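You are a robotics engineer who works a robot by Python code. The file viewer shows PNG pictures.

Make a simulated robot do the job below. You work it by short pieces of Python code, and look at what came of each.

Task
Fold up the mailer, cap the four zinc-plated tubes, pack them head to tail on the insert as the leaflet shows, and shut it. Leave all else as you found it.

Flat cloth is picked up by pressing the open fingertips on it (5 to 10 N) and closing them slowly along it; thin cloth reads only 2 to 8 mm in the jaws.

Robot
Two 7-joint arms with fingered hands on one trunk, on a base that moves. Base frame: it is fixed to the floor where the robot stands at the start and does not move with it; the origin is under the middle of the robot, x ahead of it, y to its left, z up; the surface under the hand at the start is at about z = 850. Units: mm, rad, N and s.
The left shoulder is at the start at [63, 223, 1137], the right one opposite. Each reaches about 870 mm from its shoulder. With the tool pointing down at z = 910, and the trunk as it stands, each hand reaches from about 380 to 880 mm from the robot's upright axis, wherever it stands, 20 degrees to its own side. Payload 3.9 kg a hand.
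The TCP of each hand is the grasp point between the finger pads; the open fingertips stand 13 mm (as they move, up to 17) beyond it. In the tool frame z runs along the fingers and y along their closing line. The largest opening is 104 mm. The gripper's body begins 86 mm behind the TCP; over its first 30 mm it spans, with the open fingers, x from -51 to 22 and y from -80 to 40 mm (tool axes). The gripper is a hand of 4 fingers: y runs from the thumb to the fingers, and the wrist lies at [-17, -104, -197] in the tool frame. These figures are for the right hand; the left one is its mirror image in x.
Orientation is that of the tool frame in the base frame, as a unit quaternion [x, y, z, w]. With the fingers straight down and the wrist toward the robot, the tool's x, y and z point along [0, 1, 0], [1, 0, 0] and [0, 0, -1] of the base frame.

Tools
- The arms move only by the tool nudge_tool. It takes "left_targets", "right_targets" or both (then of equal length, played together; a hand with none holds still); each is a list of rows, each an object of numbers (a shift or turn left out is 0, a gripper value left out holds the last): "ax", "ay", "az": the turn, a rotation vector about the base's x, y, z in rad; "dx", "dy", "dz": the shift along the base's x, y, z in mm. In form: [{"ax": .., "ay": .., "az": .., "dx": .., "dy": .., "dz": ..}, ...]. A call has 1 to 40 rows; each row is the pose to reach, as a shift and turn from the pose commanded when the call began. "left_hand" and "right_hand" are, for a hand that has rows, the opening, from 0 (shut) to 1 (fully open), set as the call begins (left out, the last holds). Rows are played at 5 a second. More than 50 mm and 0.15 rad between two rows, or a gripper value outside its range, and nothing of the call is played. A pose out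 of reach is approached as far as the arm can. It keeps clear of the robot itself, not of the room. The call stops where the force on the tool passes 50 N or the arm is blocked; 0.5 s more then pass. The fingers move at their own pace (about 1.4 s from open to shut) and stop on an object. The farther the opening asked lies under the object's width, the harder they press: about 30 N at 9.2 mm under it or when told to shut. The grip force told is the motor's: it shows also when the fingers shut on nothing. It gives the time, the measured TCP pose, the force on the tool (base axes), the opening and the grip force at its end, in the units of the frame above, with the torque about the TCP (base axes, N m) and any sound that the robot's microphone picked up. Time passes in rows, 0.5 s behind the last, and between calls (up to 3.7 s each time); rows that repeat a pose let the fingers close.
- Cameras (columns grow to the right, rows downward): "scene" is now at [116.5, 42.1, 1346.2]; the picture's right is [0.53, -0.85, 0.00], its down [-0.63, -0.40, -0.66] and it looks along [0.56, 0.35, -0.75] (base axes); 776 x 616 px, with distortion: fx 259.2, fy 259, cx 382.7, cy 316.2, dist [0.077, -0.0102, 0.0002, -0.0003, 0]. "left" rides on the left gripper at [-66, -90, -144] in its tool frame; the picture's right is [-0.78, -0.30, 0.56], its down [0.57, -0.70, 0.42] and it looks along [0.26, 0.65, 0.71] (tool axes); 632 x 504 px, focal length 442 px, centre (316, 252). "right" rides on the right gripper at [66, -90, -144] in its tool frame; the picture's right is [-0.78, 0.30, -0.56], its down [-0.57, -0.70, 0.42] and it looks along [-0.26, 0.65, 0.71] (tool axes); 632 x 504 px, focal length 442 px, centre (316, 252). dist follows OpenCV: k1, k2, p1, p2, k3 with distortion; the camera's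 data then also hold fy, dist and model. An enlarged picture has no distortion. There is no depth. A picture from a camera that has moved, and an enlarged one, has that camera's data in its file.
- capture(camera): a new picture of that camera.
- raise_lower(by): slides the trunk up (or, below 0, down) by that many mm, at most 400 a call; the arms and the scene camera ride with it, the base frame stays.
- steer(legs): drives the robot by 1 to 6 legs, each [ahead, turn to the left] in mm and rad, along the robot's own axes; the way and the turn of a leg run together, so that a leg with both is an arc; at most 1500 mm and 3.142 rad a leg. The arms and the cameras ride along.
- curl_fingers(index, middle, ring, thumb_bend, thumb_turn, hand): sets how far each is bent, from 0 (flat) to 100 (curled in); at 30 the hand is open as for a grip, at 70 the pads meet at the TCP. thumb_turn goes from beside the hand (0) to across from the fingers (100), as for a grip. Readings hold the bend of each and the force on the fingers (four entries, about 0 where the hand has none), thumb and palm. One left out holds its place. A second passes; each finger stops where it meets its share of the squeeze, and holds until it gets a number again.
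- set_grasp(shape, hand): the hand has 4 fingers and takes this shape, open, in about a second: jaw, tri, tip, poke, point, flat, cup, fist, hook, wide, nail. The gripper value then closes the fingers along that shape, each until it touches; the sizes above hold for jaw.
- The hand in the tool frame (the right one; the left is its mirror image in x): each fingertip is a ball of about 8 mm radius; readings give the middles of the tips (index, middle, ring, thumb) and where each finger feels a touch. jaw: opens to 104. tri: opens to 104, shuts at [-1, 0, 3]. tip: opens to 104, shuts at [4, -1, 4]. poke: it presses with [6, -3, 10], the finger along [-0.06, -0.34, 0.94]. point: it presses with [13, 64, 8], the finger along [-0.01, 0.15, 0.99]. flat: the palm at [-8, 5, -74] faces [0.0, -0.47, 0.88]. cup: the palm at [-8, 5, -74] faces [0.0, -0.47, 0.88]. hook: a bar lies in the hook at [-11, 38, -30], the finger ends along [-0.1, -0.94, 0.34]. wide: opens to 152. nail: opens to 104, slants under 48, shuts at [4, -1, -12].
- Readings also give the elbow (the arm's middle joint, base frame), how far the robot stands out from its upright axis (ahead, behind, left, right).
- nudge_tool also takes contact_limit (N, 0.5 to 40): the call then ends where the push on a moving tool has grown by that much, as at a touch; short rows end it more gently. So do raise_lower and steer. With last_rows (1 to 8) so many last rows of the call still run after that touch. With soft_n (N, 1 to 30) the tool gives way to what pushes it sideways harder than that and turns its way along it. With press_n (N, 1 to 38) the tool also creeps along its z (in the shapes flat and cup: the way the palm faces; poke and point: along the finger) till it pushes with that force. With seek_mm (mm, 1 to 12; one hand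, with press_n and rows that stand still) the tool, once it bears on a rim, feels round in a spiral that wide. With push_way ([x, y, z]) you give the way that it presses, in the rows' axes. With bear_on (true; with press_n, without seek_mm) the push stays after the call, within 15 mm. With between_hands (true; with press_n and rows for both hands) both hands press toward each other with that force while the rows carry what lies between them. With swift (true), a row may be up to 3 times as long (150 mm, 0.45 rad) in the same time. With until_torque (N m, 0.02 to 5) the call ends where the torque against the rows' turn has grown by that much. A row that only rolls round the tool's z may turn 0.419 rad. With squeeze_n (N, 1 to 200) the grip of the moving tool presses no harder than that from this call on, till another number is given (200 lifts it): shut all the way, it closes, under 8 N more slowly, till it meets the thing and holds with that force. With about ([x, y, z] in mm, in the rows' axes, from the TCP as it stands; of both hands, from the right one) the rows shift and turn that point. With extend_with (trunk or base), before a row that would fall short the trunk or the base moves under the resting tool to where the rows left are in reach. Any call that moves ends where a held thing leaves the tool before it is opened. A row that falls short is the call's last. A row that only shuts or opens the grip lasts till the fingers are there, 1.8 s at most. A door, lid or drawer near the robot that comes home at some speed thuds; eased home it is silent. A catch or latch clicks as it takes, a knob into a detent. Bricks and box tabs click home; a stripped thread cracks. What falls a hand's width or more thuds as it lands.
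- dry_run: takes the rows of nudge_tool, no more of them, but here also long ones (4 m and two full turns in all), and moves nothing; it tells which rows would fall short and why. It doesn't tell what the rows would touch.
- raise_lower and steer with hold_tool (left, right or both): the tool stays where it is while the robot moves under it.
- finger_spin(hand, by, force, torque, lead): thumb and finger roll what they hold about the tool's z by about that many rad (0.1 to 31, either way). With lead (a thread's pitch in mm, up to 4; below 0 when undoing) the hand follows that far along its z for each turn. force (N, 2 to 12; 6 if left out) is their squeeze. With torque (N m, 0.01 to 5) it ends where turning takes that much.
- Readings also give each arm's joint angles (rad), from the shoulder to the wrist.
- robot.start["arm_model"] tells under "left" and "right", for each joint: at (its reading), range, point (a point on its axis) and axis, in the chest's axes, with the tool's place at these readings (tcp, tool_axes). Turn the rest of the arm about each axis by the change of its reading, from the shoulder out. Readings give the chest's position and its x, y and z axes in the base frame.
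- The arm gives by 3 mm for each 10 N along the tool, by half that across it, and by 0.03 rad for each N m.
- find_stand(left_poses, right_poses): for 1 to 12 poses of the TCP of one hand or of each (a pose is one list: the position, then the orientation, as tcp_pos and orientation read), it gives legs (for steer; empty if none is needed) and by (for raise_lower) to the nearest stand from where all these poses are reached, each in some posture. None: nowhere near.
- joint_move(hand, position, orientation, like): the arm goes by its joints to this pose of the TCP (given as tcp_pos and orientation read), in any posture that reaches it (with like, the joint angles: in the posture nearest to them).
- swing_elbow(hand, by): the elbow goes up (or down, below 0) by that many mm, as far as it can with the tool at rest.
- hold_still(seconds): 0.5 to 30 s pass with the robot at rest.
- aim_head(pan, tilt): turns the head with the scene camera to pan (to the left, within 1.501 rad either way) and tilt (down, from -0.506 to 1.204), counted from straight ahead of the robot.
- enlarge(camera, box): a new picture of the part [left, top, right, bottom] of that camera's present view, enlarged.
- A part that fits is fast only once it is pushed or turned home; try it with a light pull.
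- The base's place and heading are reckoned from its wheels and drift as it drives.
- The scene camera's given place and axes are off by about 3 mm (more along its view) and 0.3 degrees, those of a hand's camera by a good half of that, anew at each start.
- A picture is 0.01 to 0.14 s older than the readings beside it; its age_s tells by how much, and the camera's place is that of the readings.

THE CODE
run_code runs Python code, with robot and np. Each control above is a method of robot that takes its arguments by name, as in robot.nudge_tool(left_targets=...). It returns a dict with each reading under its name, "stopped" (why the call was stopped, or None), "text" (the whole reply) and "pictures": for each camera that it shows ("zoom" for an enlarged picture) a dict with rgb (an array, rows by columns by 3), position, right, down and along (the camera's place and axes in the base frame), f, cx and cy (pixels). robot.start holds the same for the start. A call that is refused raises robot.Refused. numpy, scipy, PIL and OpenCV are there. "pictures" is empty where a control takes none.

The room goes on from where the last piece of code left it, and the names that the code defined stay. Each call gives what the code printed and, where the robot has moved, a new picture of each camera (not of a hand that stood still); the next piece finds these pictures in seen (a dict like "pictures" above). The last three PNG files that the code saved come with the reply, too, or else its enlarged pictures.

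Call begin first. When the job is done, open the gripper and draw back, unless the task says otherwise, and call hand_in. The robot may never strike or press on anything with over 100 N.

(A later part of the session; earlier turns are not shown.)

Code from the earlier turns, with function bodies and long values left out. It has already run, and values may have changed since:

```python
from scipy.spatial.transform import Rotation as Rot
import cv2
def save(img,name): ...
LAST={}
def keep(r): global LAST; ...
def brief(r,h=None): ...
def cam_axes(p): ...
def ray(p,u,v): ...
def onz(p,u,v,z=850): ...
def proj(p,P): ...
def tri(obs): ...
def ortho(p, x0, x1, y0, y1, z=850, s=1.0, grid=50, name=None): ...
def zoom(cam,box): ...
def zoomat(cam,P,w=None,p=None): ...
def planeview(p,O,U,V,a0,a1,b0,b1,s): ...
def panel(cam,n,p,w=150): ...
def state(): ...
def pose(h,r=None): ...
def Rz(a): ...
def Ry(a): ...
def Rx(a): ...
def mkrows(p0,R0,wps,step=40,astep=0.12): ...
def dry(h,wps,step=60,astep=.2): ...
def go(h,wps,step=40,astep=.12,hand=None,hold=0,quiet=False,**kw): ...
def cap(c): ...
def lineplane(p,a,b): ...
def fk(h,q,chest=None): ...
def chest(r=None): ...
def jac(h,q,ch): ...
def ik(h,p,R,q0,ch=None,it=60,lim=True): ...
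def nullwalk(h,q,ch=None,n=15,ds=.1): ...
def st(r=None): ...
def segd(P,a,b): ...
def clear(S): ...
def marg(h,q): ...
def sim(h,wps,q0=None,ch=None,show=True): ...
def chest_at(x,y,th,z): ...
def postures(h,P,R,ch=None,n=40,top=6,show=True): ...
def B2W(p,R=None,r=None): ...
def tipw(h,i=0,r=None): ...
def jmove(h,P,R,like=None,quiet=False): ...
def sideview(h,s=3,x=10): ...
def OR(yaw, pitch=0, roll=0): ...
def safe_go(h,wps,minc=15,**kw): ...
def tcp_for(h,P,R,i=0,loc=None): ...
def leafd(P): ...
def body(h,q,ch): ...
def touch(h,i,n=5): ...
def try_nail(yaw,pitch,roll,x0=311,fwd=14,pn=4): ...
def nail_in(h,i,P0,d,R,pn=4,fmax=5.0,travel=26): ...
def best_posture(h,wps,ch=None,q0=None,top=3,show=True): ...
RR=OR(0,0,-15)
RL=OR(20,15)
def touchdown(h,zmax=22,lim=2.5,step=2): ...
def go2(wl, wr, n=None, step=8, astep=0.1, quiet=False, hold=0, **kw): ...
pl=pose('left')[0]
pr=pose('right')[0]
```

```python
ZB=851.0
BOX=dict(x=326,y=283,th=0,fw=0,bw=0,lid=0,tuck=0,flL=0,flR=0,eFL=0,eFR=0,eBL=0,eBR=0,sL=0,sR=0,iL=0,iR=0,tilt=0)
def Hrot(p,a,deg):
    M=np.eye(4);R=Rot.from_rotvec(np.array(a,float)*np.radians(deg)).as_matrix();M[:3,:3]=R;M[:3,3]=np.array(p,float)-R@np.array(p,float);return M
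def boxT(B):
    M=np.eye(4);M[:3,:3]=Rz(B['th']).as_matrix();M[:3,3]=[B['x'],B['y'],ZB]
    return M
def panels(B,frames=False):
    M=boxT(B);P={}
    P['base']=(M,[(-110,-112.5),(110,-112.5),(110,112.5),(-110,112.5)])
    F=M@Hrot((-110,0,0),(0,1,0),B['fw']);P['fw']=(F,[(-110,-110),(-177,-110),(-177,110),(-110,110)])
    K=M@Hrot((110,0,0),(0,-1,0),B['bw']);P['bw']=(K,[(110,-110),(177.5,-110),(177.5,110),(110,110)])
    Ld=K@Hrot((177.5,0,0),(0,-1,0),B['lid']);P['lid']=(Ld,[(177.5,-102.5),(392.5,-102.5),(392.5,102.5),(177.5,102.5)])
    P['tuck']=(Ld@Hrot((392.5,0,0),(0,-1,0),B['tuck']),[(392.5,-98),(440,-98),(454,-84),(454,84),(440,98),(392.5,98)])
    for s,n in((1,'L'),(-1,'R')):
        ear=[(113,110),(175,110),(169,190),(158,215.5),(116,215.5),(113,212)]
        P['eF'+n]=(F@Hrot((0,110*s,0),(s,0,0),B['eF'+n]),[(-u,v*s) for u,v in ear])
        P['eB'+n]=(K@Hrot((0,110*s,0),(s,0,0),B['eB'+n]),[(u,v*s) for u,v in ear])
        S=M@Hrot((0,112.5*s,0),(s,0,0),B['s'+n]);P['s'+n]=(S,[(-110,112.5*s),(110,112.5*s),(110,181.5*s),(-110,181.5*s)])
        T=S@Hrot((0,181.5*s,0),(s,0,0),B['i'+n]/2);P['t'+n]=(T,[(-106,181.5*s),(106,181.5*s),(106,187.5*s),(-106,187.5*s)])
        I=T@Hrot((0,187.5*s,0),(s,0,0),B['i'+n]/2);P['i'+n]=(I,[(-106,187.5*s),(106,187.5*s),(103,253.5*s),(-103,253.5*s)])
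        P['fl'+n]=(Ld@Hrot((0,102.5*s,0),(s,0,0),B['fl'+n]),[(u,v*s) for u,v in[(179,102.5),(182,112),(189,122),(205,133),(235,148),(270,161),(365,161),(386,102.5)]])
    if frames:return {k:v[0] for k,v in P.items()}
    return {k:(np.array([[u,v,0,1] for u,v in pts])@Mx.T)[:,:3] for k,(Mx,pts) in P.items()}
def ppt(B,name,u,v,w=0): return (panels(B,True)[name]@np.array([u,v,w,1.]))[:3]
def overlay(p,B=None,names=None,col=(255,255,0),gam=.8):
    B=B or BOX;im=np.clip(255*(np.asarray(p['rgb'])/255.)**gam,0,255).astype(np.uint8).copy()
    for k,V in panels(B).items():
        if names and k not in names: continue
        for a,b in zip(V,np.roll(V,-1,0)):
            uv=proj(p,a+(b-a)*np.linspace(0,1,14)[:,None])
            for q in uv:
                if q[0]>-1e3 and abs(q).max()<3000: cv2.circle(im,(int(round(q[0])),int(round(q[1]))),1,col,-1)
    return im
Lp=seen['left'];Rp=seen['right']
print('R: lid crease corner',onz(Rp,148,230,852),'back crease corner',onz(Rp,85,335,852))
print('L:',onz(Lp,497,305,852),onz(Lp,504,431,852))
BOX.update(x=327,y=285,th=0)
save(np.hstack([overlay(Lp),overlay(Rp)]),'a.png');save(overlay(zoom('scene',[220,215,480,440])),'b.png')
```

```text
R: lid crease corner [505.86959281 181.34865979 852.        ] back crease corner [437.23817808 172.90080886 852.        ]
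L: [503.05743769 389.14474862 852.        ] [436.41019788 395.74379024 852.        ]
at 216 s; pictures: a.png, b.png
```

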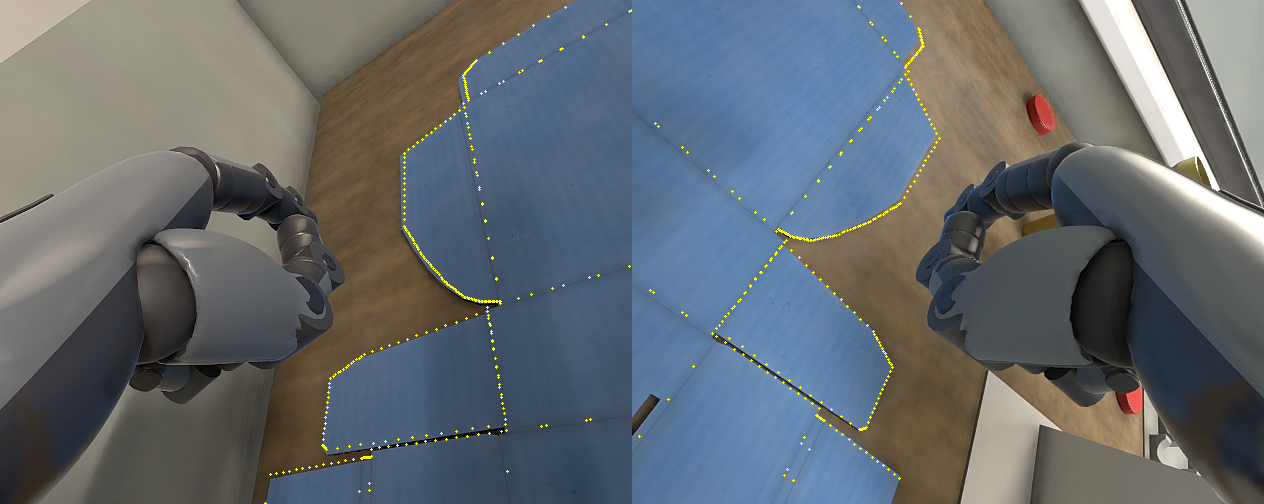

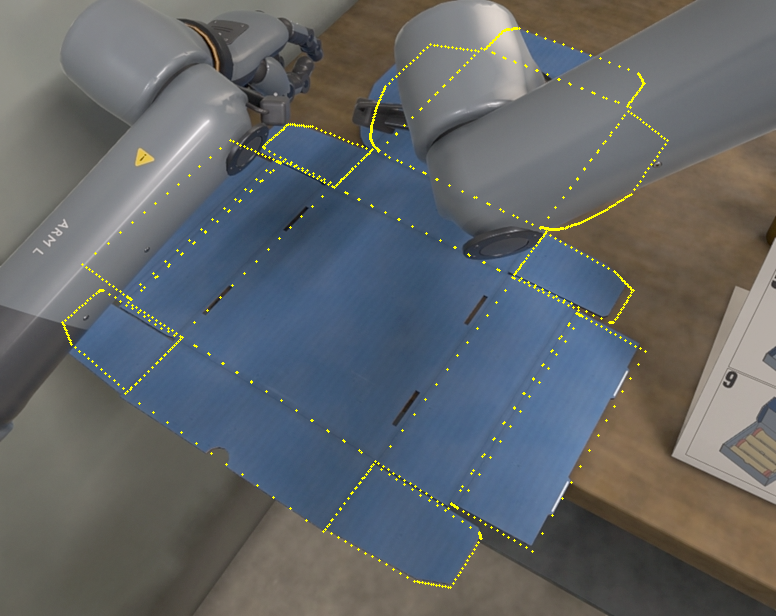

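```python
from scipy.optimize import brentq
def chain(K,T,L,bulge,ratio):
    K=np.array(K,float);T=np.array(T,float);d=np.linalg.norm(T-K)
    def pts(t):
        a=np.array([0,t,t*(1+ratio)]);return np.cumsum(np.array(L)[:,None]*np.c_[np.cos(a),-np.sin(a)],0)
    f=lambda t:np.linalg.norm(pts(t)[-1])-d
    tm=2.6/(1+ratio)*1.15
    t=0 if f(0)<=0 else (tm if f(tm)>0 else brentq(f,0,tm))
    P=pts(t);an=-np.arctan2(P[-1,1],P[-1,0]);Rm=np.array([[np.cos(an),-np.sin(an)],[np.sin(an),np.cos(an)]]);P=P@Rm.T*(d/np.linalg.norm(P[-1]))
    e1=(T-K)/d;e2=np.cross(e1,[bulge,0,0]);e2/=np.linalg.norm(e2)
    return [K]+[K+p[0]*e1+p[1]*e2 for p in P]
def handS(h,tips=None,nail=None):
    tips=np.array(LAST[h+'_fingertips'] if tips is None else tips,float);m=1 if h=='right' else -1
    tips=tips*[m,1,1];S=[]
    if nail is None: nail=LAST[h+'_shape']=='nail'
    for n,K,T in zip(('index','middle','ring'),((10,29,-78),(-11,31,-80),(-32,29,-77)),tips):
        c=chain(K,T,(46,26,15) if n!='middle' else (49,28,16),1,.75)
        S+=[(n+'K',c[0],12),(n+'1',(2*c[0]+c[1])/3,10),(n+'1',(c[0]+2*c[1])/3,10),(n+'P',c[1],10),(n+'2',(c[1]+c[2])/2,9),(n+'D',c[2],9),(n+'T',c[3],8)]
    c=chain((12,-28,-98),tips[3],(50,34,23),-1,4 if nail else .6)
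    S+=[('thumbK',c[0],14),('thumb1',(2*c[0]+c[1])/3,17),('thumb1',(c[0]+2*c[1])/3,16),('thumbP',c[1],12),('thumb2',(c[1]+c[2])/2,10),('thumbD',c[2],10),('thumb3',(c[2]+c[3])/2,8),('thumbT',c[3],8)]
    for x in(-34,-13,8):
        for y,z in((8,-88),(-15,-100),(-35,-112)):S.append(('palm',np.array([x,y,z],float),18))
    S+=[('flange',np.array([-17,-55,-135.]),33),('flange',np.array([-17,-75,-160.]),36),('cam',np.array([66,-90,-144.]),24)]
    return [(n,p*[m,1,1],r) for n,p,r in S]
def placeS(S,p,R):
    Rm=R.as_matrix();return [(n,p+Rm@q,r) for n,q,r in S]
def polyd(X,V):
    n=np.cross(V[1]-V[0],V[2]-V[1]);n/=np.linalg.norm(n);h=(X-V[0])@n
    E=np.roll(V,-1,0)-V;W=X[:,None]-V[None]
    t=np.clip((W*E).sum(-1)/(E*E).sum(-1),0,1);de=np.linalg.norm(W-t[...,None]*E,axis=-1).min(1)
    sg=(np.cross(E[None],W)@n);ins=(sg>=-1e-9).all(1)
    return np.where(ins,np.abs(h),de)
def boxclear(S,B,skip=(),top=3,table=True):
    X=np.array([s[1] for s in S]);r=np.array([s[2] for s in S]);out=[]
    D={k:polyd(X,V)-r-1 for k,V in panels(B).items()}
    if table:D['TABLE']=np.hypot(np.maximum(0,284-.048*X[:,1]-X[:,0]),np.maximum(0,np.maximum(X[:,2]-849.5,820-X[:,2])))-r
    D['WALL']=560+.04*X[:,0]-X[:,1]-r
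    D['LEAF']=np.array([leafd(x) for x in X])-r
    for k,d in D.items():
        for i in np.argsort(d):
            nm=S[i][0]
            if any(nm.startswith(a) and (b=='*' or b==k) for a,b in skip):continue
            out.append((int(round(d[i])),nm+'-'+k));break
    return sorted(out)[:top]
def mutual(A,Bs):
    X=np.array([s[1] for s in A]);Y=np.array([s[1] for s in Bs])
    D=np.linalg.norm(X[:,None]-Y[None],axis=-1)-np.array([s[2] for s in A])[:,None]-np.array([s[2] for s in Bs])[None]
    i,j=np.unravel_index(D.argmin(),D.shape);return int(round(D[i,j])),A[i][0]+'/'+Bs[j][0]
def allS(h,q=None,S=None,ch=None):
    ch=ch or chest();q=LAST[h+'_joint angles'] if q is None else q;p,T,_,_=fk(h,q,ch)
    return placeS(S or handS(h),p,Rot.from_matrix(T))+[s for s in body(h,q,ch) if s[0] not in('palm','cam','flange')]
def check(h,seq,S=None,other=None,skip=(),q0=None,ch=None,every=1):
    # seq: list of (pos,rot,BOX)
    ch=ch or chest();q=np.array(LAST[h+'_joint angles'] if q0 is None else q0,float);S=S or handS(h)
    other=other or allS('left' if h=='right' else 'right',ch=ch)
    for k,(P,R,B) in enumerate(seq):
        q,e,w,m=sim(h,[(P,R)],q0=q,ch=ch,show=False);A=allS(h,q,S,ch)
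        if k%every==0 or k==len(seq)-1 or e>2:print(k,np.round(P).astype(int),'e%.0f'%e,w,m,boxclear(A,B,skip),mutual(A,other))
    return q
def W(B,**k): return dict(B,**k)
for s in handS('right')[:7]+handS('right')[21:29]:print(s[0],s[1].round())
go2([(pose('left')[0]+[-150,-20,80],OR(5))],[(tcp_for('right',(400,230,1020),OR(50)),OR(50))],step=30,quiet=True);st()
keep(robot.raise_lower(by=70))
keep(robot.set_grasp(shape='nail',hand='left'))
r=go('left',[(None,None)],hand=0.35,hold=6,quiet=True)
r=keep(robot.curl_fingers(index=100,middle=100,ring=100,hand='left'));keep(robot.hold_still(seconds=.6));st()
for s in handS('left')[:7]+handS('left')[21:29]:print(s[0],s[1].round())
```

```text
indexK [ 10.  29. -78.]
index1 [ 11.  38. -65.]
index1 [ 11.  46. -53.]
indexP [ 12.  55. -40.]
index2 [ 12.  58. -27.]
indexD [ 13.  62. -15.]
indexT [13. 63. -0.]
thumbK [ 12. -28. -98.]
thumb1 [ 13. -26. -82.]
thumb1 [ 14. -23. -65.]
thumbP [ 16. -21. -49.]
thumb2 [ 17.  -7. -39.]
thumbD [ 19.   7. -29.]
thumb3 [ 19.  19. -28.]
thumbT [ 20.  30. -26.]
base [-31.7, -72.0, 0.465] chest [-33.3, -73.0, 1215.6] out [577.0, 242.0, 541.0, 401.0] elb [-126.3, 395.5, 1057.6] [403.0, -218.3, 1375.8] 
 qL [0.113, 0.967, 0.023, 2.278, 0.991, -1.422, 0.257] 
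 qR [1.99, 0.922, -1.944, 2.327, 0.911, -0.89, 1.717]
base [-31.7, -72.0, 0.465] chest [-32.0, -72.2, 1286.5] out [563.0, 242.0, 543.0, 401.0] elb [-126.0, 398.6, 1132.7] [402.5, -218.1, 1444.5] 
 qL [0.11, 0.981, 0.019, 2.279, 0.997, -1.414, 0.264] 
 qR [1.983, 0.922, -1.944, 2.327, 0.904, -0.892, 1.723]
indexK [-10.  29. -78.]
index1 [ -9.  26. -63.]
index1 [ -8.  23. -48.]
indexP [ -8.  20. -33.]
index2 [ -7.   7. -34.]
indexD [ -6.  -6. -35.]
indexT [ -7. -11. -49.]
thumbK [-12. -28. -98.]
thumb1 [-10. -38. -85.]
thumb1 [ -8. -47. -71.]
thumbP [ -6. -57. -58.]
thumb2 [ -4. -52. -42.]
thumbD [ -2. -46. -26.]
thumb3 [ -1. -37. -19.]
thumbT [  0. -28. -12.]
at 226 s; pictures: scene, right, left
```

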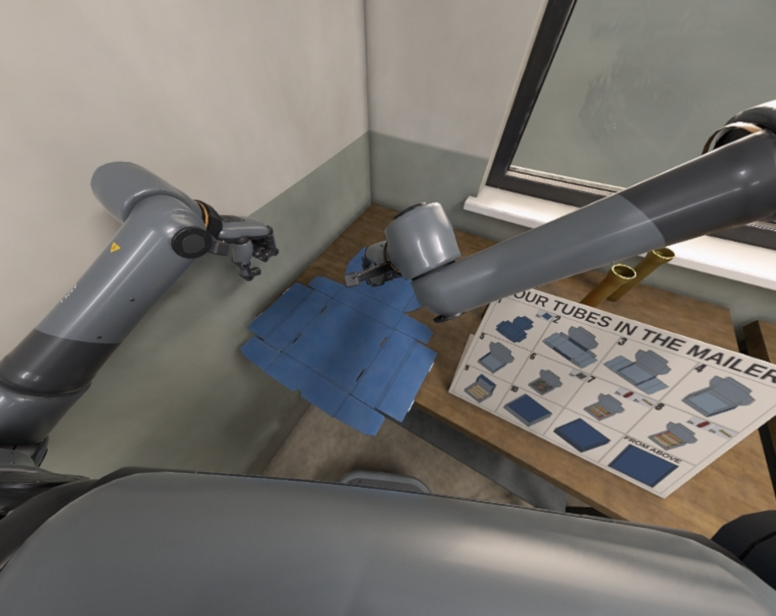

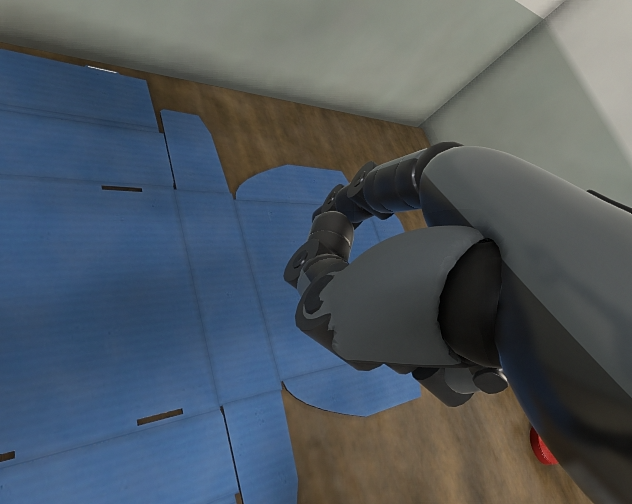

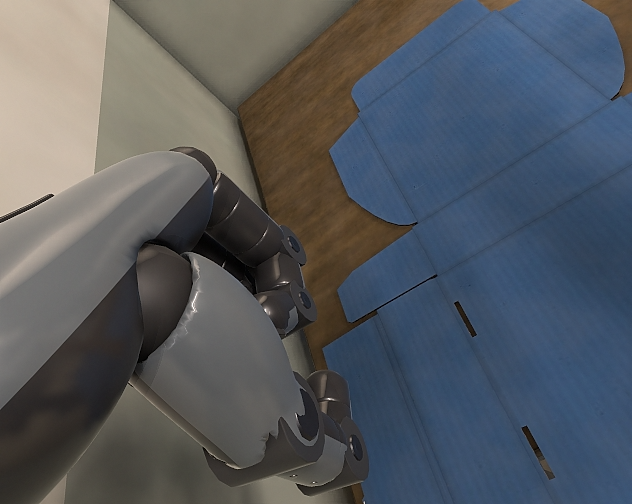

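```python
_handS=handS
def handS(h,tips=None,nail=None):
    if nail is None: nail=LAST[h+'_shape']=='nail'
    S=_handS(h,tips,False)
    if nail:
        m=1 if h=='right' else -1
        T=np.array((LAST[h+'_fingertips'] if tips is None else tips)[3],float);K=np.array([12*m,-28,-98.]);D=T+[2*m,-22,-4];P=T+[6*m,-20,-38]
        S=[s for s in S if not s[0].startswith('thumb')]+[('thumbK',K,14),('thumb1',(2*K+P)/3,17),('thumb1',(K+2*P)/3,16),('thumbP',P,12),('thumb2',(P+D)/2,9.5),('thumbD',D,9),('thumb3',(D+T)/2,8),('thumbT',T,8)]
    return S
RR=OR(65);Ph=tcp_for('right',(315,255,859),RR)
qh=check('right',[(Ph+[0,0,60],RR,BOX),(Ph,RR,W(BOX,fw=130))],skip=[('indexT','*')]);print(qh.round(2))
oth=allS('right',qh)
def fwseq(angs,v=70,r=57):
    seq=[]
    for a in angs:
        B=W(BOX,fw=a);R=OR(8,22-22*min(max(a,0),90)/90)
        seq.append((tcp_for('left',ppt(B,'fw',-110-r,v,-9),R,3),R,B))
    return seq
R=OR(8,22)
pre=[(tcp_for('left',ppt(BOX,'fw',-200,70,80),R,3),R,BOX),(tcp_for('left',ppt(BOX,'fw',-195,70,-13),R,3),R,BOX),(tcp_for('left',ppt(BOX,'fw',-167,70,-13),R,3),R,BOX)]
check('left',pre+fwseq(range(0,131,15)),other=oth,skip=[('thumbT','fw')]);
```

```text
0 [300 192 919] e0 (127, 'palm-table') (0.2, 4) [(73, 'indexD-base'), (75, 'indexD-TABLE'), (92, 'thumbD-sR')] (198, 'indexK/thumbT')
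1 [300 192 859] e0 (67, 'palm-table') (0.45, 3) [(5, 'thumbP-fw'), (7, 'thumbP-eFR'), (13, 'indexD-base')] (232, 'indexK/thumbT')
[ 1.44  0.51 -2.12  1.94  0.2  -0.81  1.89]
0 [157 359 930] e0 (104, 'elbow-wall') (0.0, 4) [(81, 'thumb3-fw'), (84, 'thumbT-eFL'), (111, 'thumbT-base')] (171, 'indexP/indexK')
1 [162 359 837] e0 (137, 'palm-table') (0.12, 4) [(7, 'indexD-fw'), (12, 'ringP-eFL'), (43, 'indexP-base')] (157, 'indexP/indexD')
2 [190 359 837] e0 (112, 'palm-table') (0.33, 4) [(1, 'thumb3-fw'), (12, 'ringP-eFL'), (20, 'indexP-base')] (135, 'indexP/indexD')
3 [190 359 841] e0 (114, 'palm-table') (0.32, 4) [(-3, 'thumb3-fw'), (16, 'ringP-eFL'), (23, 'indexP-base')] (135, 'indexP/indexD')
4 [189 359 854] e0 (119, 'palm-table') (0.27, 4) [(-1, 'thumb3-fw'), (19, 'ringD-eFL'), (33, 'indexP-base')] (134, 'indexP/indexD')
5 [193 359 867] e0 (121, 'palm-table') (0.23, 4) [(2, 'thumb3-fw'), (17, 'ringD-eFL'), (43, 'middleP-base')] (132, 'indexP/indexP')
6 [199 359 878] e0 (122, 'palm-table') (0.2, 4) [(4, 'thumb3-fw'), (17, 'ringD-eFL'), (49, 'thumbT-base')] (126, 'indexP/indexP')
7 [209 359 887] e0 (121, 'palm-table') (0.2, 4) [(6, 'thumb3-fw'), (16, 'ring2-eFL'), (49, 'thumbT-base')] (119, 'cam/cam')
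8 [222 359 893] e0 (118, 'palm-table') (0.21, 4) [(7, 'thumb3-fw'), (15, 'ring2-eFL'), (49, 'thumbT-base')] (112, 'cam/cam')
9 [235 359 896] e0 (113, 'palm-table') (0.24, 4) [(9, 'indexD-fw'), (15, 'ring2-eFL'), (49, 'thumbT-base')] (105, 'indexP/indexP')
10 [250 359 896] e0 (109, 'palm-table') (0.28, 4) [(9, 'indexD-fw'), (17, 'ring2-eFL'), (48, 'thumbT-base')] (99, 'indexP/indexP')
11 [265 359 892] e0 (102, 'palm-table') (0.32, 4) [(11, 'indexD-fw'), (19, 'ring2-eFL'), (45, 'thumbT-base')] (94, 'indexP/indexP')
at 226 s; pictures: none, as the robot has not moved
```

```python
def holddown(h,P,R,f=15,via=None):
    Pt=tcp_for(h,(P[0],P[1],871),R)
    safe_go(h,(via or [])+[(Pt+[0,0,50],R),(Pt,R)],quiet=True)
    touchdown(h,lim=3,step=3)
    r=go(h,[(None,None)],hold=8,press_n=f,bear_on=True,quiet=True);print('hold',tipw(h).round(1),r[h+'_ft_force'])
holddown('right',(335,255),OR(65),16)
R=OR(8,22)
safe_go('left',[(tcp_for('left',ppt(BOX,'fw',-150,70,80),OR(8,10),3),OR(8,10)),(tcp_for('left',ppt(BOX,'fw',-200,70,35),R,3),R),(tcp_for('left',ppt(BOX,'fw',-197,70,0),R,3),R)]);print(tipw('left',3))
save(overlay(cap('left')),'a.png')
```

```text
hold [334.5 258.1 858. ] [-1.0, -4.8, 14.9]
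t=234.1 stop=None
 left pos=[161.7, 359.7, 849.8] q=[0.645, 0.74, 0.146, 0.124] F=[0.2, 0.6, -0.2] T=[0.0, 0.01, 0.01] open=34.1 g=0.0 ff=[0.0, 0.1, 0.0, 0.0, 0.1, 0.1]
  right_still pressing with: 16
  right_touch: [[15.1, 66.1, 6.0], None, None, None]
  left joints allow a turn about the tool's z of: [4.887, -0.524]
  stops so far: 2
  q [-0.792, 0.695, -0.133, 2.229, 0.644, -0.26, -0.194] clear (145, 'palm-table')
[131.80137936 355.84761311 850.9539494 ]
at 234 s; pictures: scene, right, left, a.png
```

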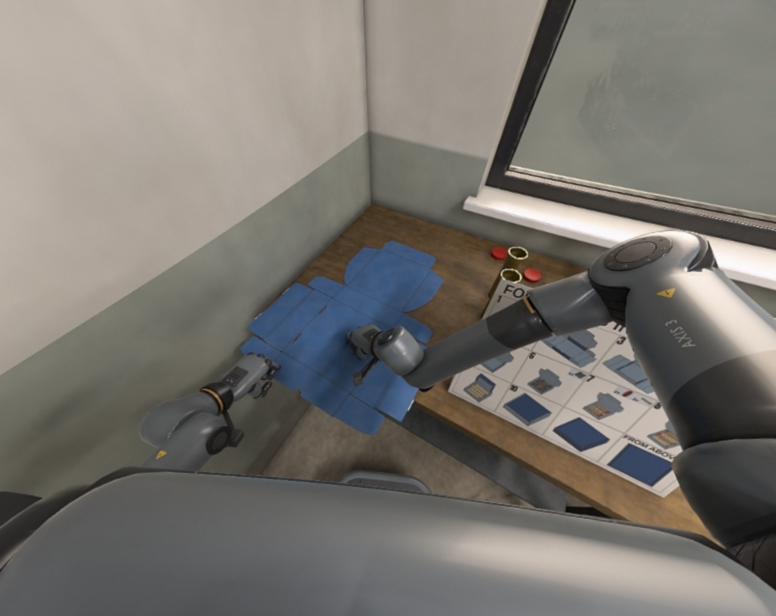

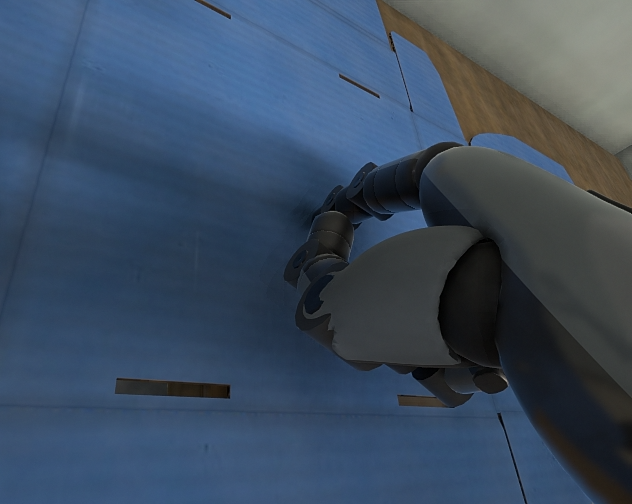

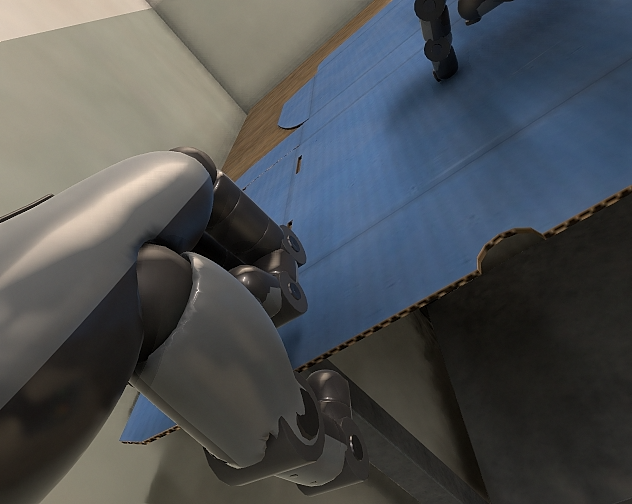

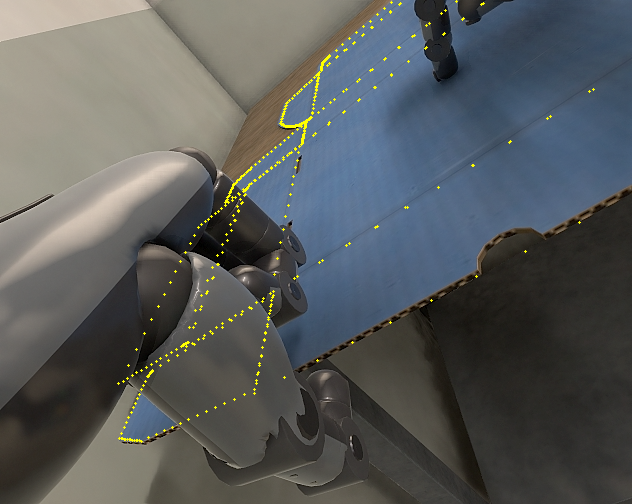

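```python
R=OR(8,22)
go('left',[(tcp_for('left',ppt(BOX,'fw',-195,70,-14),R,3),R),(tcp_for('left',ppt(BOX,'fw',-168,70,-14),R,3),R)],step=6,contact_limit=4)
for angs in([0,5],[10],[15,20],[30,40],[50,60],[70,80,90]):
    r=go('left',[(P,R) for P,R,B in fwseq(angs,r=58)],step=12,hold=3,quiet=True)
    print(angs[-1],r['stopped'],r['left_mean force'],r['left_finger forces'],tipw('left',3).round(1),r['right_mean force'])
BOX['fw']=90
save(overlay(cap('left'),names=['fw','base','eFL','eFR']),'a.png')
```

```text
t=236.8 stop=None
 left pos=[187.0, 359.5, 835.3] q=[0.644, 0.741, 0.141, 0.127] F=[0.4, -0.9, -0.5] T=[-0.03, -0.01, 0.01] open=34.1 g=0.0 ff=[0.1, 0.1, 0.0, 0.0, 0.0, 0.0]
  right_still pressing with: 16
  right_touch: [[16.7, 67.3, 5.8], None, None, None]
  left joints allow a turn about the tool's z of: [5.061, -0.524]
  stops so far: 2
5 None [0.2, -0.08, -2.18] [0.0, 0.0, 0.0, 0.0, 1.8, 0.0] [160.  355.5 848.6] [-0.94, -5.44, 15.21]
10 None [0.89, 0.37, -2.25] [0.0, 0.0, 0.0, 0.0, 2.5, 0.0] [157.2 353.3 849.9] [-0.97, -4.02, 14.73]
20 None [0.95, -0.02, -4.83] [0.0, 0.0, 0.0, 0.0, 4.5, 0.1] [161.  356.1 861.3] [-0.72, -2.88, 14.91]
40 None [-0.46, 0.65, -5.77] [0.1, 0.0, 0.0, 0.0, 4.9, 0.0] [162.8 356.5 881.3] [-0.32, -3.08, 14.74]
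60 None [-2.89, 1.91, -3.98] [0.0, 0.0, 0.1, 0.1, 3.8, 0.1] [179.7 355.2 896.7] [-0.1, -2.31, 15.78]
90 None [-3.62, 0.69, -2.37] [0.0, 0.1, 0.0, 0.0, 3.4, 0.0] [208.5 355.7 909.4] [0.66, -1.71, 15.43]
at 244 s; pictures: scene, left, a.png
```

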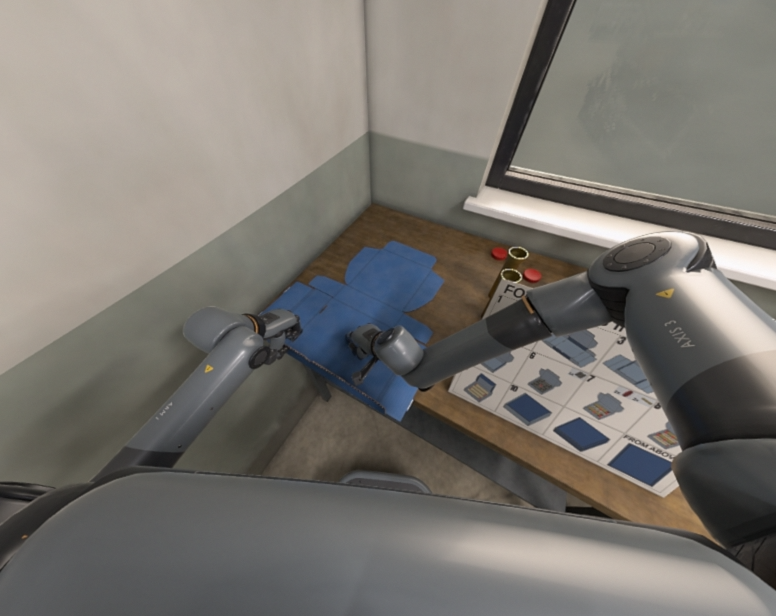

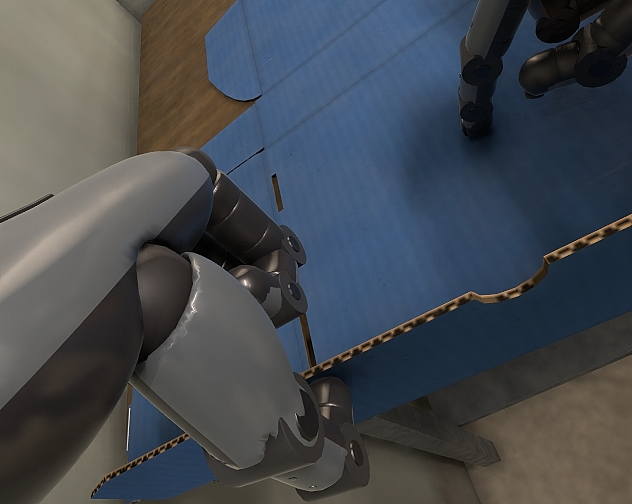

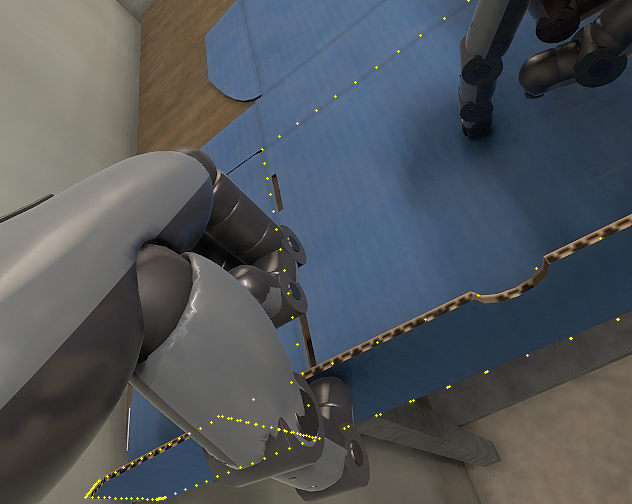

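```python
r=go('left',[(P,R) for P,R,B in fwseq([100,110],r=58)],step=8,hold=3,quiet=True);print(r['left_mean force'])
for a in(104,98,92,86,80,70):
    r=go('left',[(P,R) for P,R,B in fwseq([a],r=58)],step=8,hold=3,quiet=True);print(a,r['left_mean force'],r['left_finger forces'][4])
Lp=cap('left')
save(np.hstack([overlay(Lp,W(BOX,fw=a),names=['fw','eFL','eFR']) for a in(80,90)]),'a.png')
```

```text
[-4.46, 1.1, -0.61]
104 [-2.67, -0.68, 0.69] 2.5
98 [-1.71, -0.93, 0.21] 1.5
92 [-1.62, 0.13, 0.67] 1.6
86 [-0.95, 0.41, 0.19] 0.7
80 [-0.6, -0.09, -0.03] 0.6
70 [0.19, -0.05, -0.08] 0.0
at 253 s; pictures: scene, right, left, a.png
```

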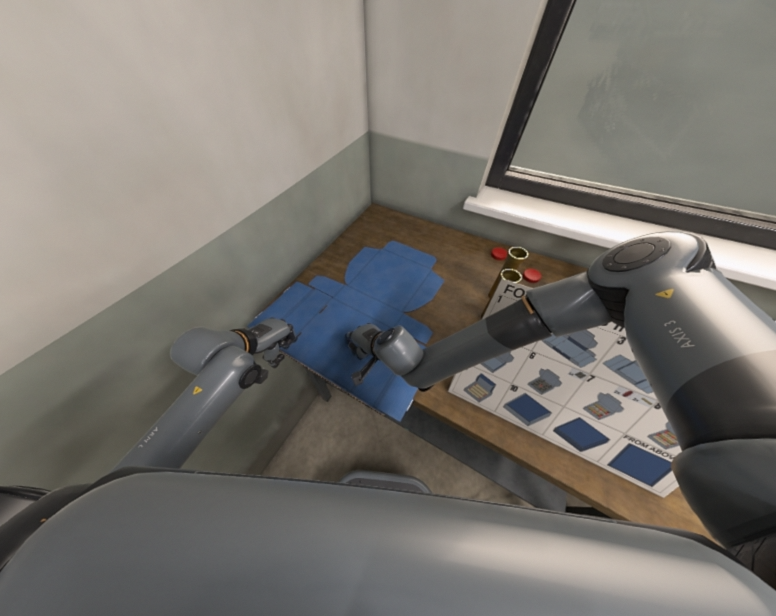

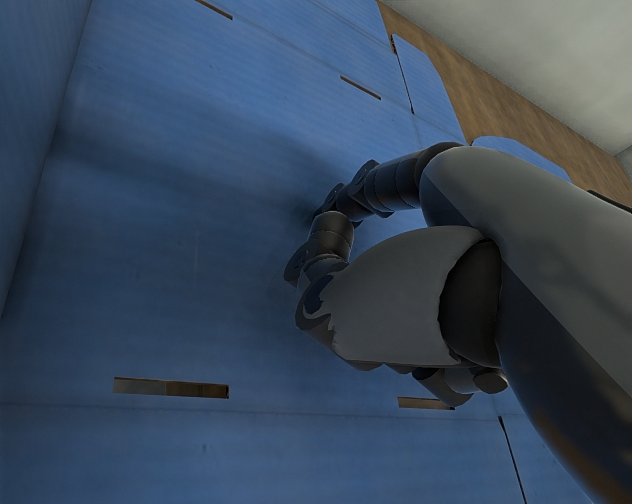

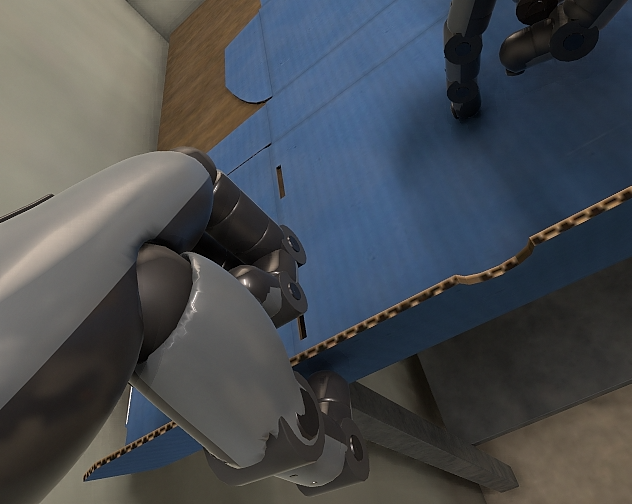

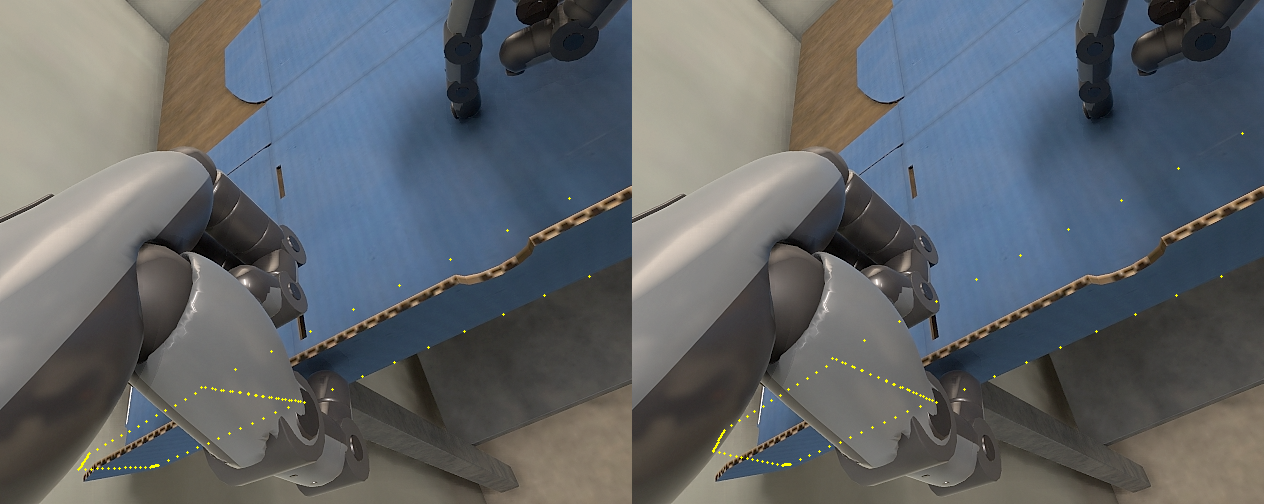

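```python
def fitang(p,key,name,uv,loc,rng=np.arange(-20,200,.5),B=None):
    # best angle so that the model line loc (two points on panel) passes through pixel(s) uv
    B=B or BOX;best=[]
    for a in rng:
        Bq=W(B,**{key:a});A=proj(p,ppt(Bq,name,*loc[0]));C=proj(p,ppt(Bq,name,*loc[1]));d=(C-A)/np.linalg.norm(C-A)
        best.append((np.mean([abs(d[0]*(q[1]-A[1])-d[1]*(q[0]-A[0])) for q in uv]),a))
    return min(best)
def edgefit(p,key,name,loc,rng,B=None):
    # tan cut edge scores high
    B=B or BOX;im=np.asarray(p['rgb']).astype(np.float32);sc=cv2.GaussianBlur(im[...,0]-im[...,2],(0,0),1.5);out=[]
    for a in rng:
        Bq=W(B,**{key:a});A=ppt(Bq,name,*loc[0]);C=ppt(Bq,name,*loc[1]);uv=proj(p,A+(C-A)*np.linspace(0,1,60)[:,None]).astype(np.float32)
        out.append((float(cv2.remap(sc,uv[None,:,0],uv[None,:,1],cv2.INTER_LINEAR).mean()),a))
    return max(out)
r=go('left',[(P,R) for P,R,B in fwseq([55],r=58)],step=8,hold=3,quiet=True)
print('rest',edgefit(cap('left'),'fw','fw',[(-177,-20),(-177,50)],np.arange(50,110,.5)))
r=go('left',[(P,R) for P,R,B in fwseq([70,85,100,112,125],r=58)],step=10,hold=3,quiet=True);print(r['left_mean force'])
print('bent',edgefit(cap('left'),'fw','fw',[(-177,-20),(-177,50)],np.arange(90,140,.5)))
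r=go('left',[(P,R) for P,R,B in fwseq([112,100,85,70],r=58)],step=10,hold=3,quiet=True);print(r['left_mean force'])
print('rest',edgefit(cap('left'),'fw','fw',[(-177,-20),(-177,50)],np.arange(60,110,.5)))
```

```text
rest (12.550493240356445, np.float64(70.0))
[-5.3, 0.23, 0.55]
bent (2.358301877975464, np.float64(127.5))
[-0.34, -0.14, 0.3]
rest (12.865886688232422, np.float64(83.0))
at 259 s; pictures: scene
```

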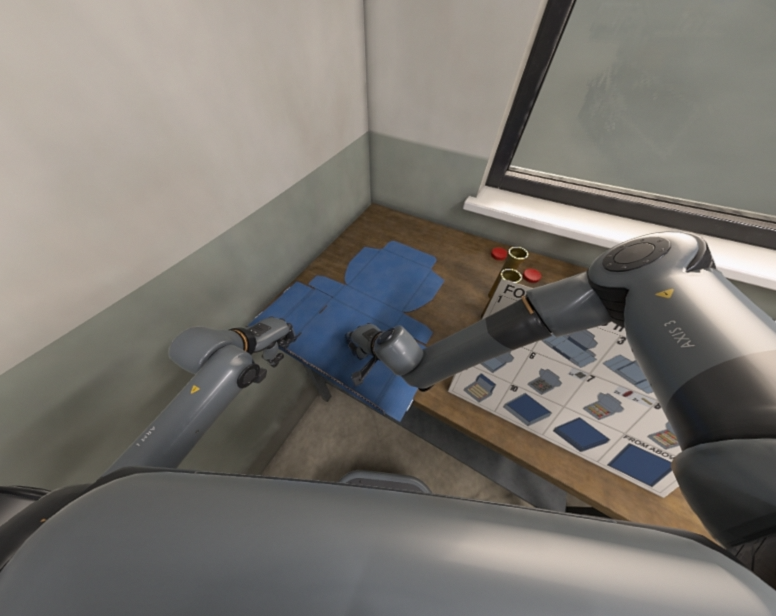

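```python
r=go('left',[(P,R) for P,R,B in fwseq([85,100,112,122,131],r=58)],step=10,hold=3,quiet=True);print(r['left_mean force'])
r=go('left',[(P,R) for P,R,B in fwseq([120,108,95,82,70],r=58)],step=10,hold=1,quiet=True)
Lp=cap('left');print('rest',edgefit(Lp,'fw','fw',[(-177,-20),(-177,50)],np.arange(60,110,.5)))
safe_go('left',[(pose('left')[0]+[-5,0,50],OR(8,0)),(pose('left')[0]+[30,20,110],OR(8,0))],quiet=True)
go('right',[(pose('right')[0]+[0,0,60],None)],quiet=True)
Lp=cap('left');Rp=cap('right')
BOX['fw']=88
save(np.hstack([overlay(Lp),overlay(Rp)]),'a.png')
```

```text
[-4.78, 0.42, 1.48]
rest (11.346019744873047, np.float64(90.5))
at 267 s; pictures: scene, right, left, a.png
```

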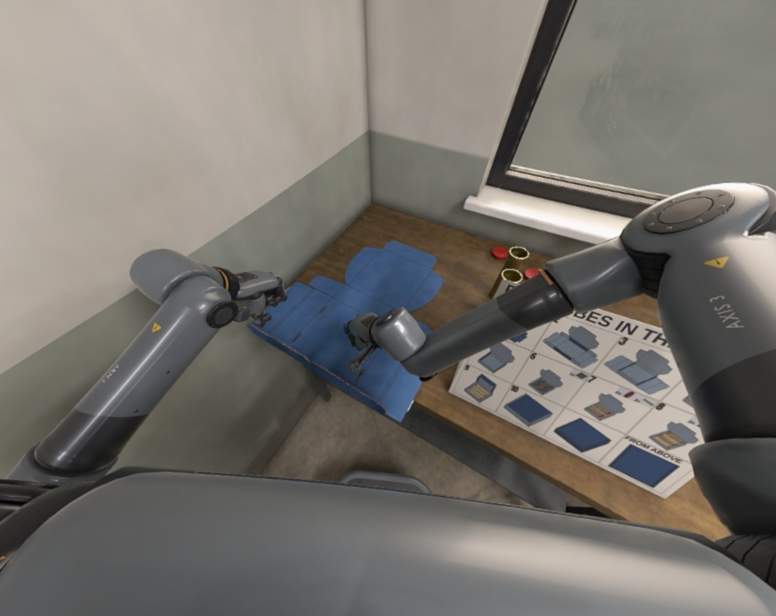

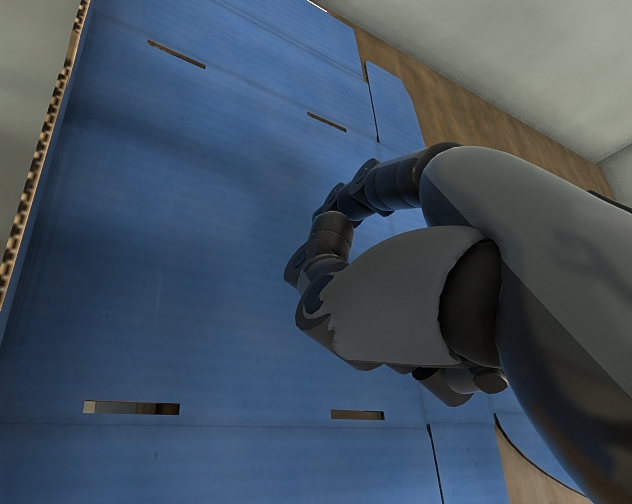

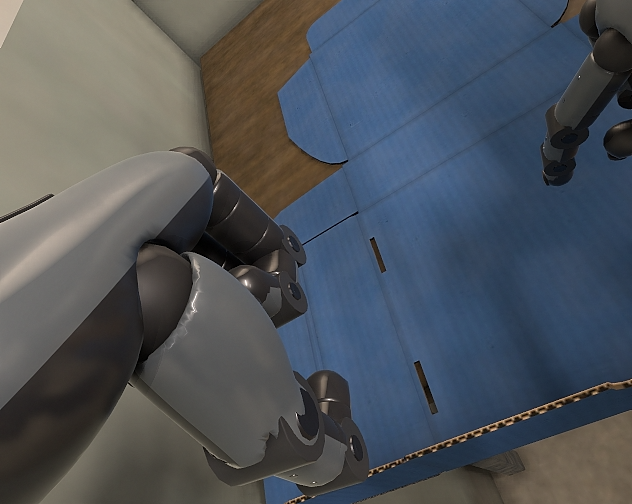

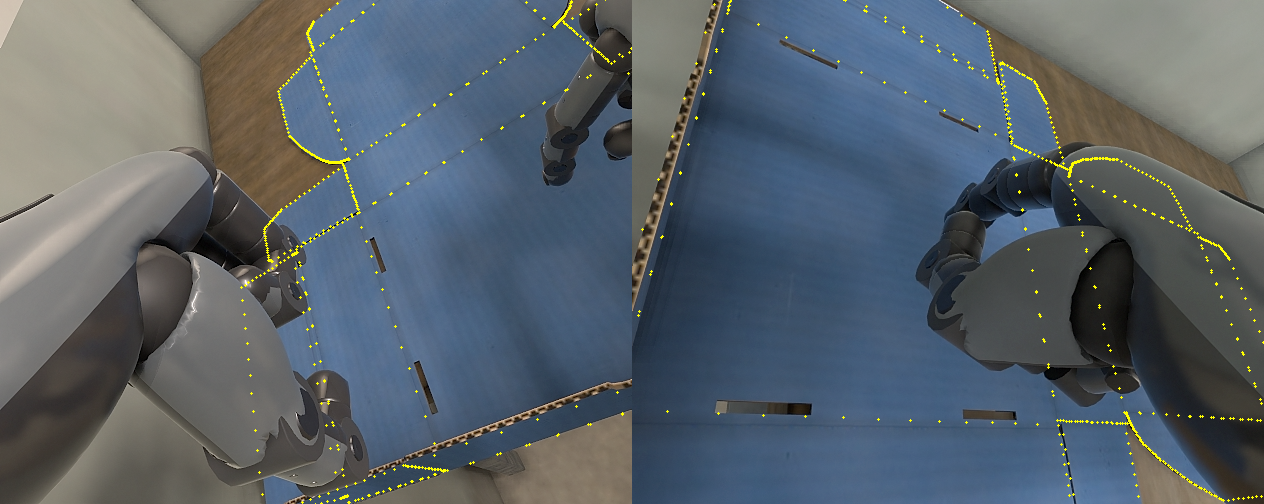

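```python
BOX['fw']=90
go('right',[(pose('right')[0]+[0,0,70],None)],quiet=True)
go('left',[(pose('left')[0]+[90,-20,30],None)],quiet=True)
keep(robot.set_grasp(shape='hook',hand='left'));keep(robot.hold_still(seconds=.6));print(LAST['left_fingertips'],LAST['left_bend'],LAST['left_opening'])
keep(robot.curl_fingers(thumb_turn=100,thumb_bend=0,hand='left'));keep(robot.hold_still(seconds=.6));print(LAST['left_fingertips'],LAST['left_bend'])
for s in handS('left')[:7]:print(s[0],s[1].round())
```

```text
[[-9.6, 34.6, -16.2], [11.4, 37.3, -9.6], [32.7, 32.4, -14.9], [-49.7, 48.9, -42.3]] [60.0, 53.0, 57.0, 76.0, 12.0] 40.0
[[-9.6, 34.6, -16.2], [11.4, 37.3, -9.6], [32.7, 32.4, -14.9], [-40.1, -75.9, -12.2]] [60.0, 53.0, 57.0, 7.0, 71.0]
indexK [-10.  29. -78.]
index1 [-10.  39. -67.]
index1 [-10.  50. -55.]
indexP [-10.  60. -44.]
index2 [-10.  54. -32.]
indexD [-10.  49. -20.]
indexT [-10.  35. -16.]
at 273 s; pictures: scene, right, left
```

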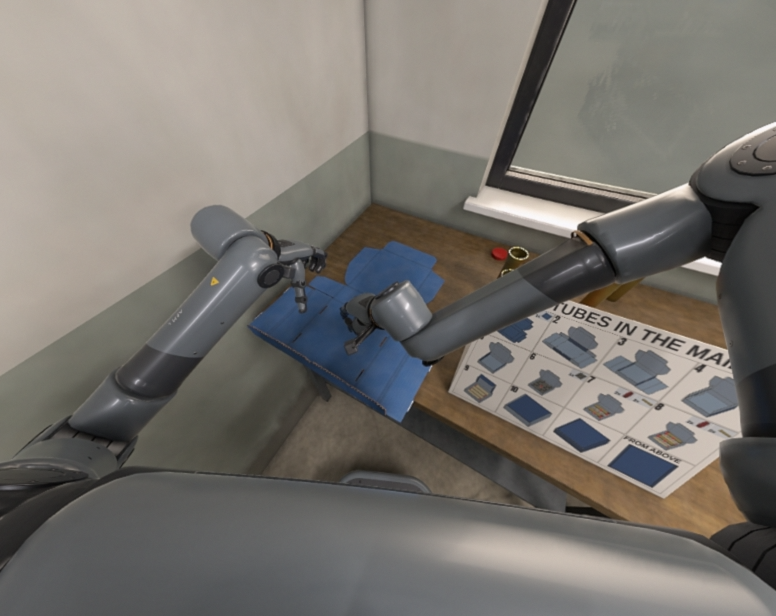

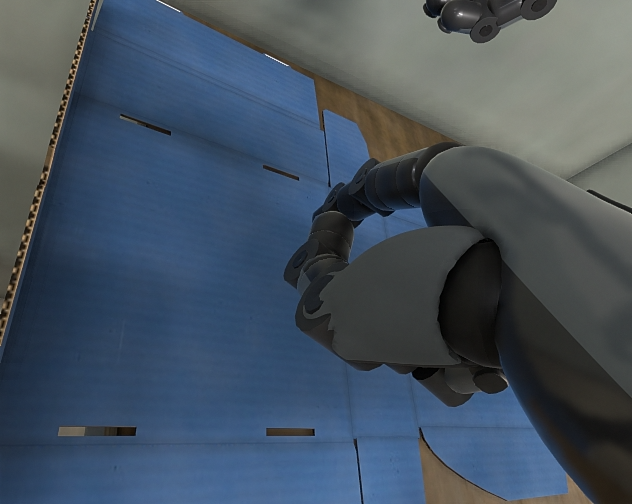

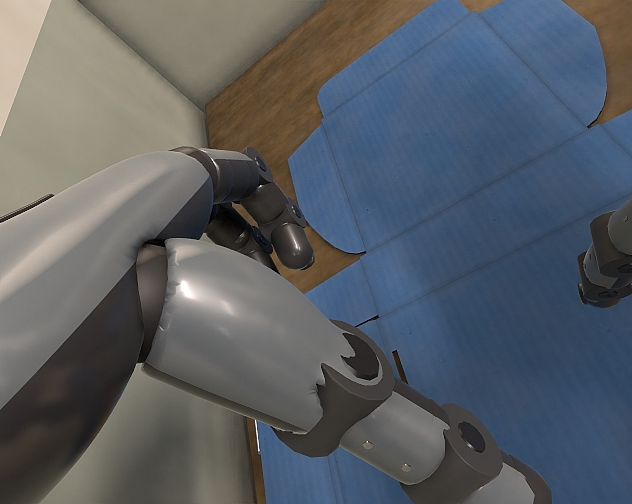

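```python
r=go('left',[(None,None)],hand=0.25,hold=6,quiet=True);print(LAST['left_fingertips'],LAST['left_bend'],LAST['left_opening'])
for k in range(2):keep(robot.curl_fingers(thumb_turn=100,thumb_bend=0,hand='left'))
keep(robot.hold_still(seconds=.6));print(LAST['left_fingertips'],LAST['left_bend'])
for s in handS('left'):
    if s[0][-1] in'PDT':print(s[0],s[1].round())
```

```text
[[-8.9, 5.9, -41.7], [11.3, 7.3, -38.1], [31.3, 3.0, -43.4], [-48.7, 47.9, -41.2]] [88.0, 86.0, 86.0, 76.0, 14.0] 10.3
[[-8.9, 5.9, -41.7], [11.3, 7.3, -38.1], [31.3, 3.0, -43.4], [-1.9, -78.1, -8.0]] [88.0, 86.0, 86.0, 0.0, 95.0]
indexP [ -9.  39. -33.]
indexD [ -9.  13. -29.]
indexT [ -9.   6. -42.]
middleP [ 11.  44. -33.]
middleD [ 11.  17. -25.]
middleT [ 11.   7. -38.]
ringP [ 31.  35. -31.]
ringD [ 31.   9. -30.]
ringT [ 31.   3. -43.]
thumbP [ -7. -63. -62.]
thumbD [ -4. -75. -31.]
thumbT [ -2. -78.  -8.]
at 279 s; pictures: scene, left
```

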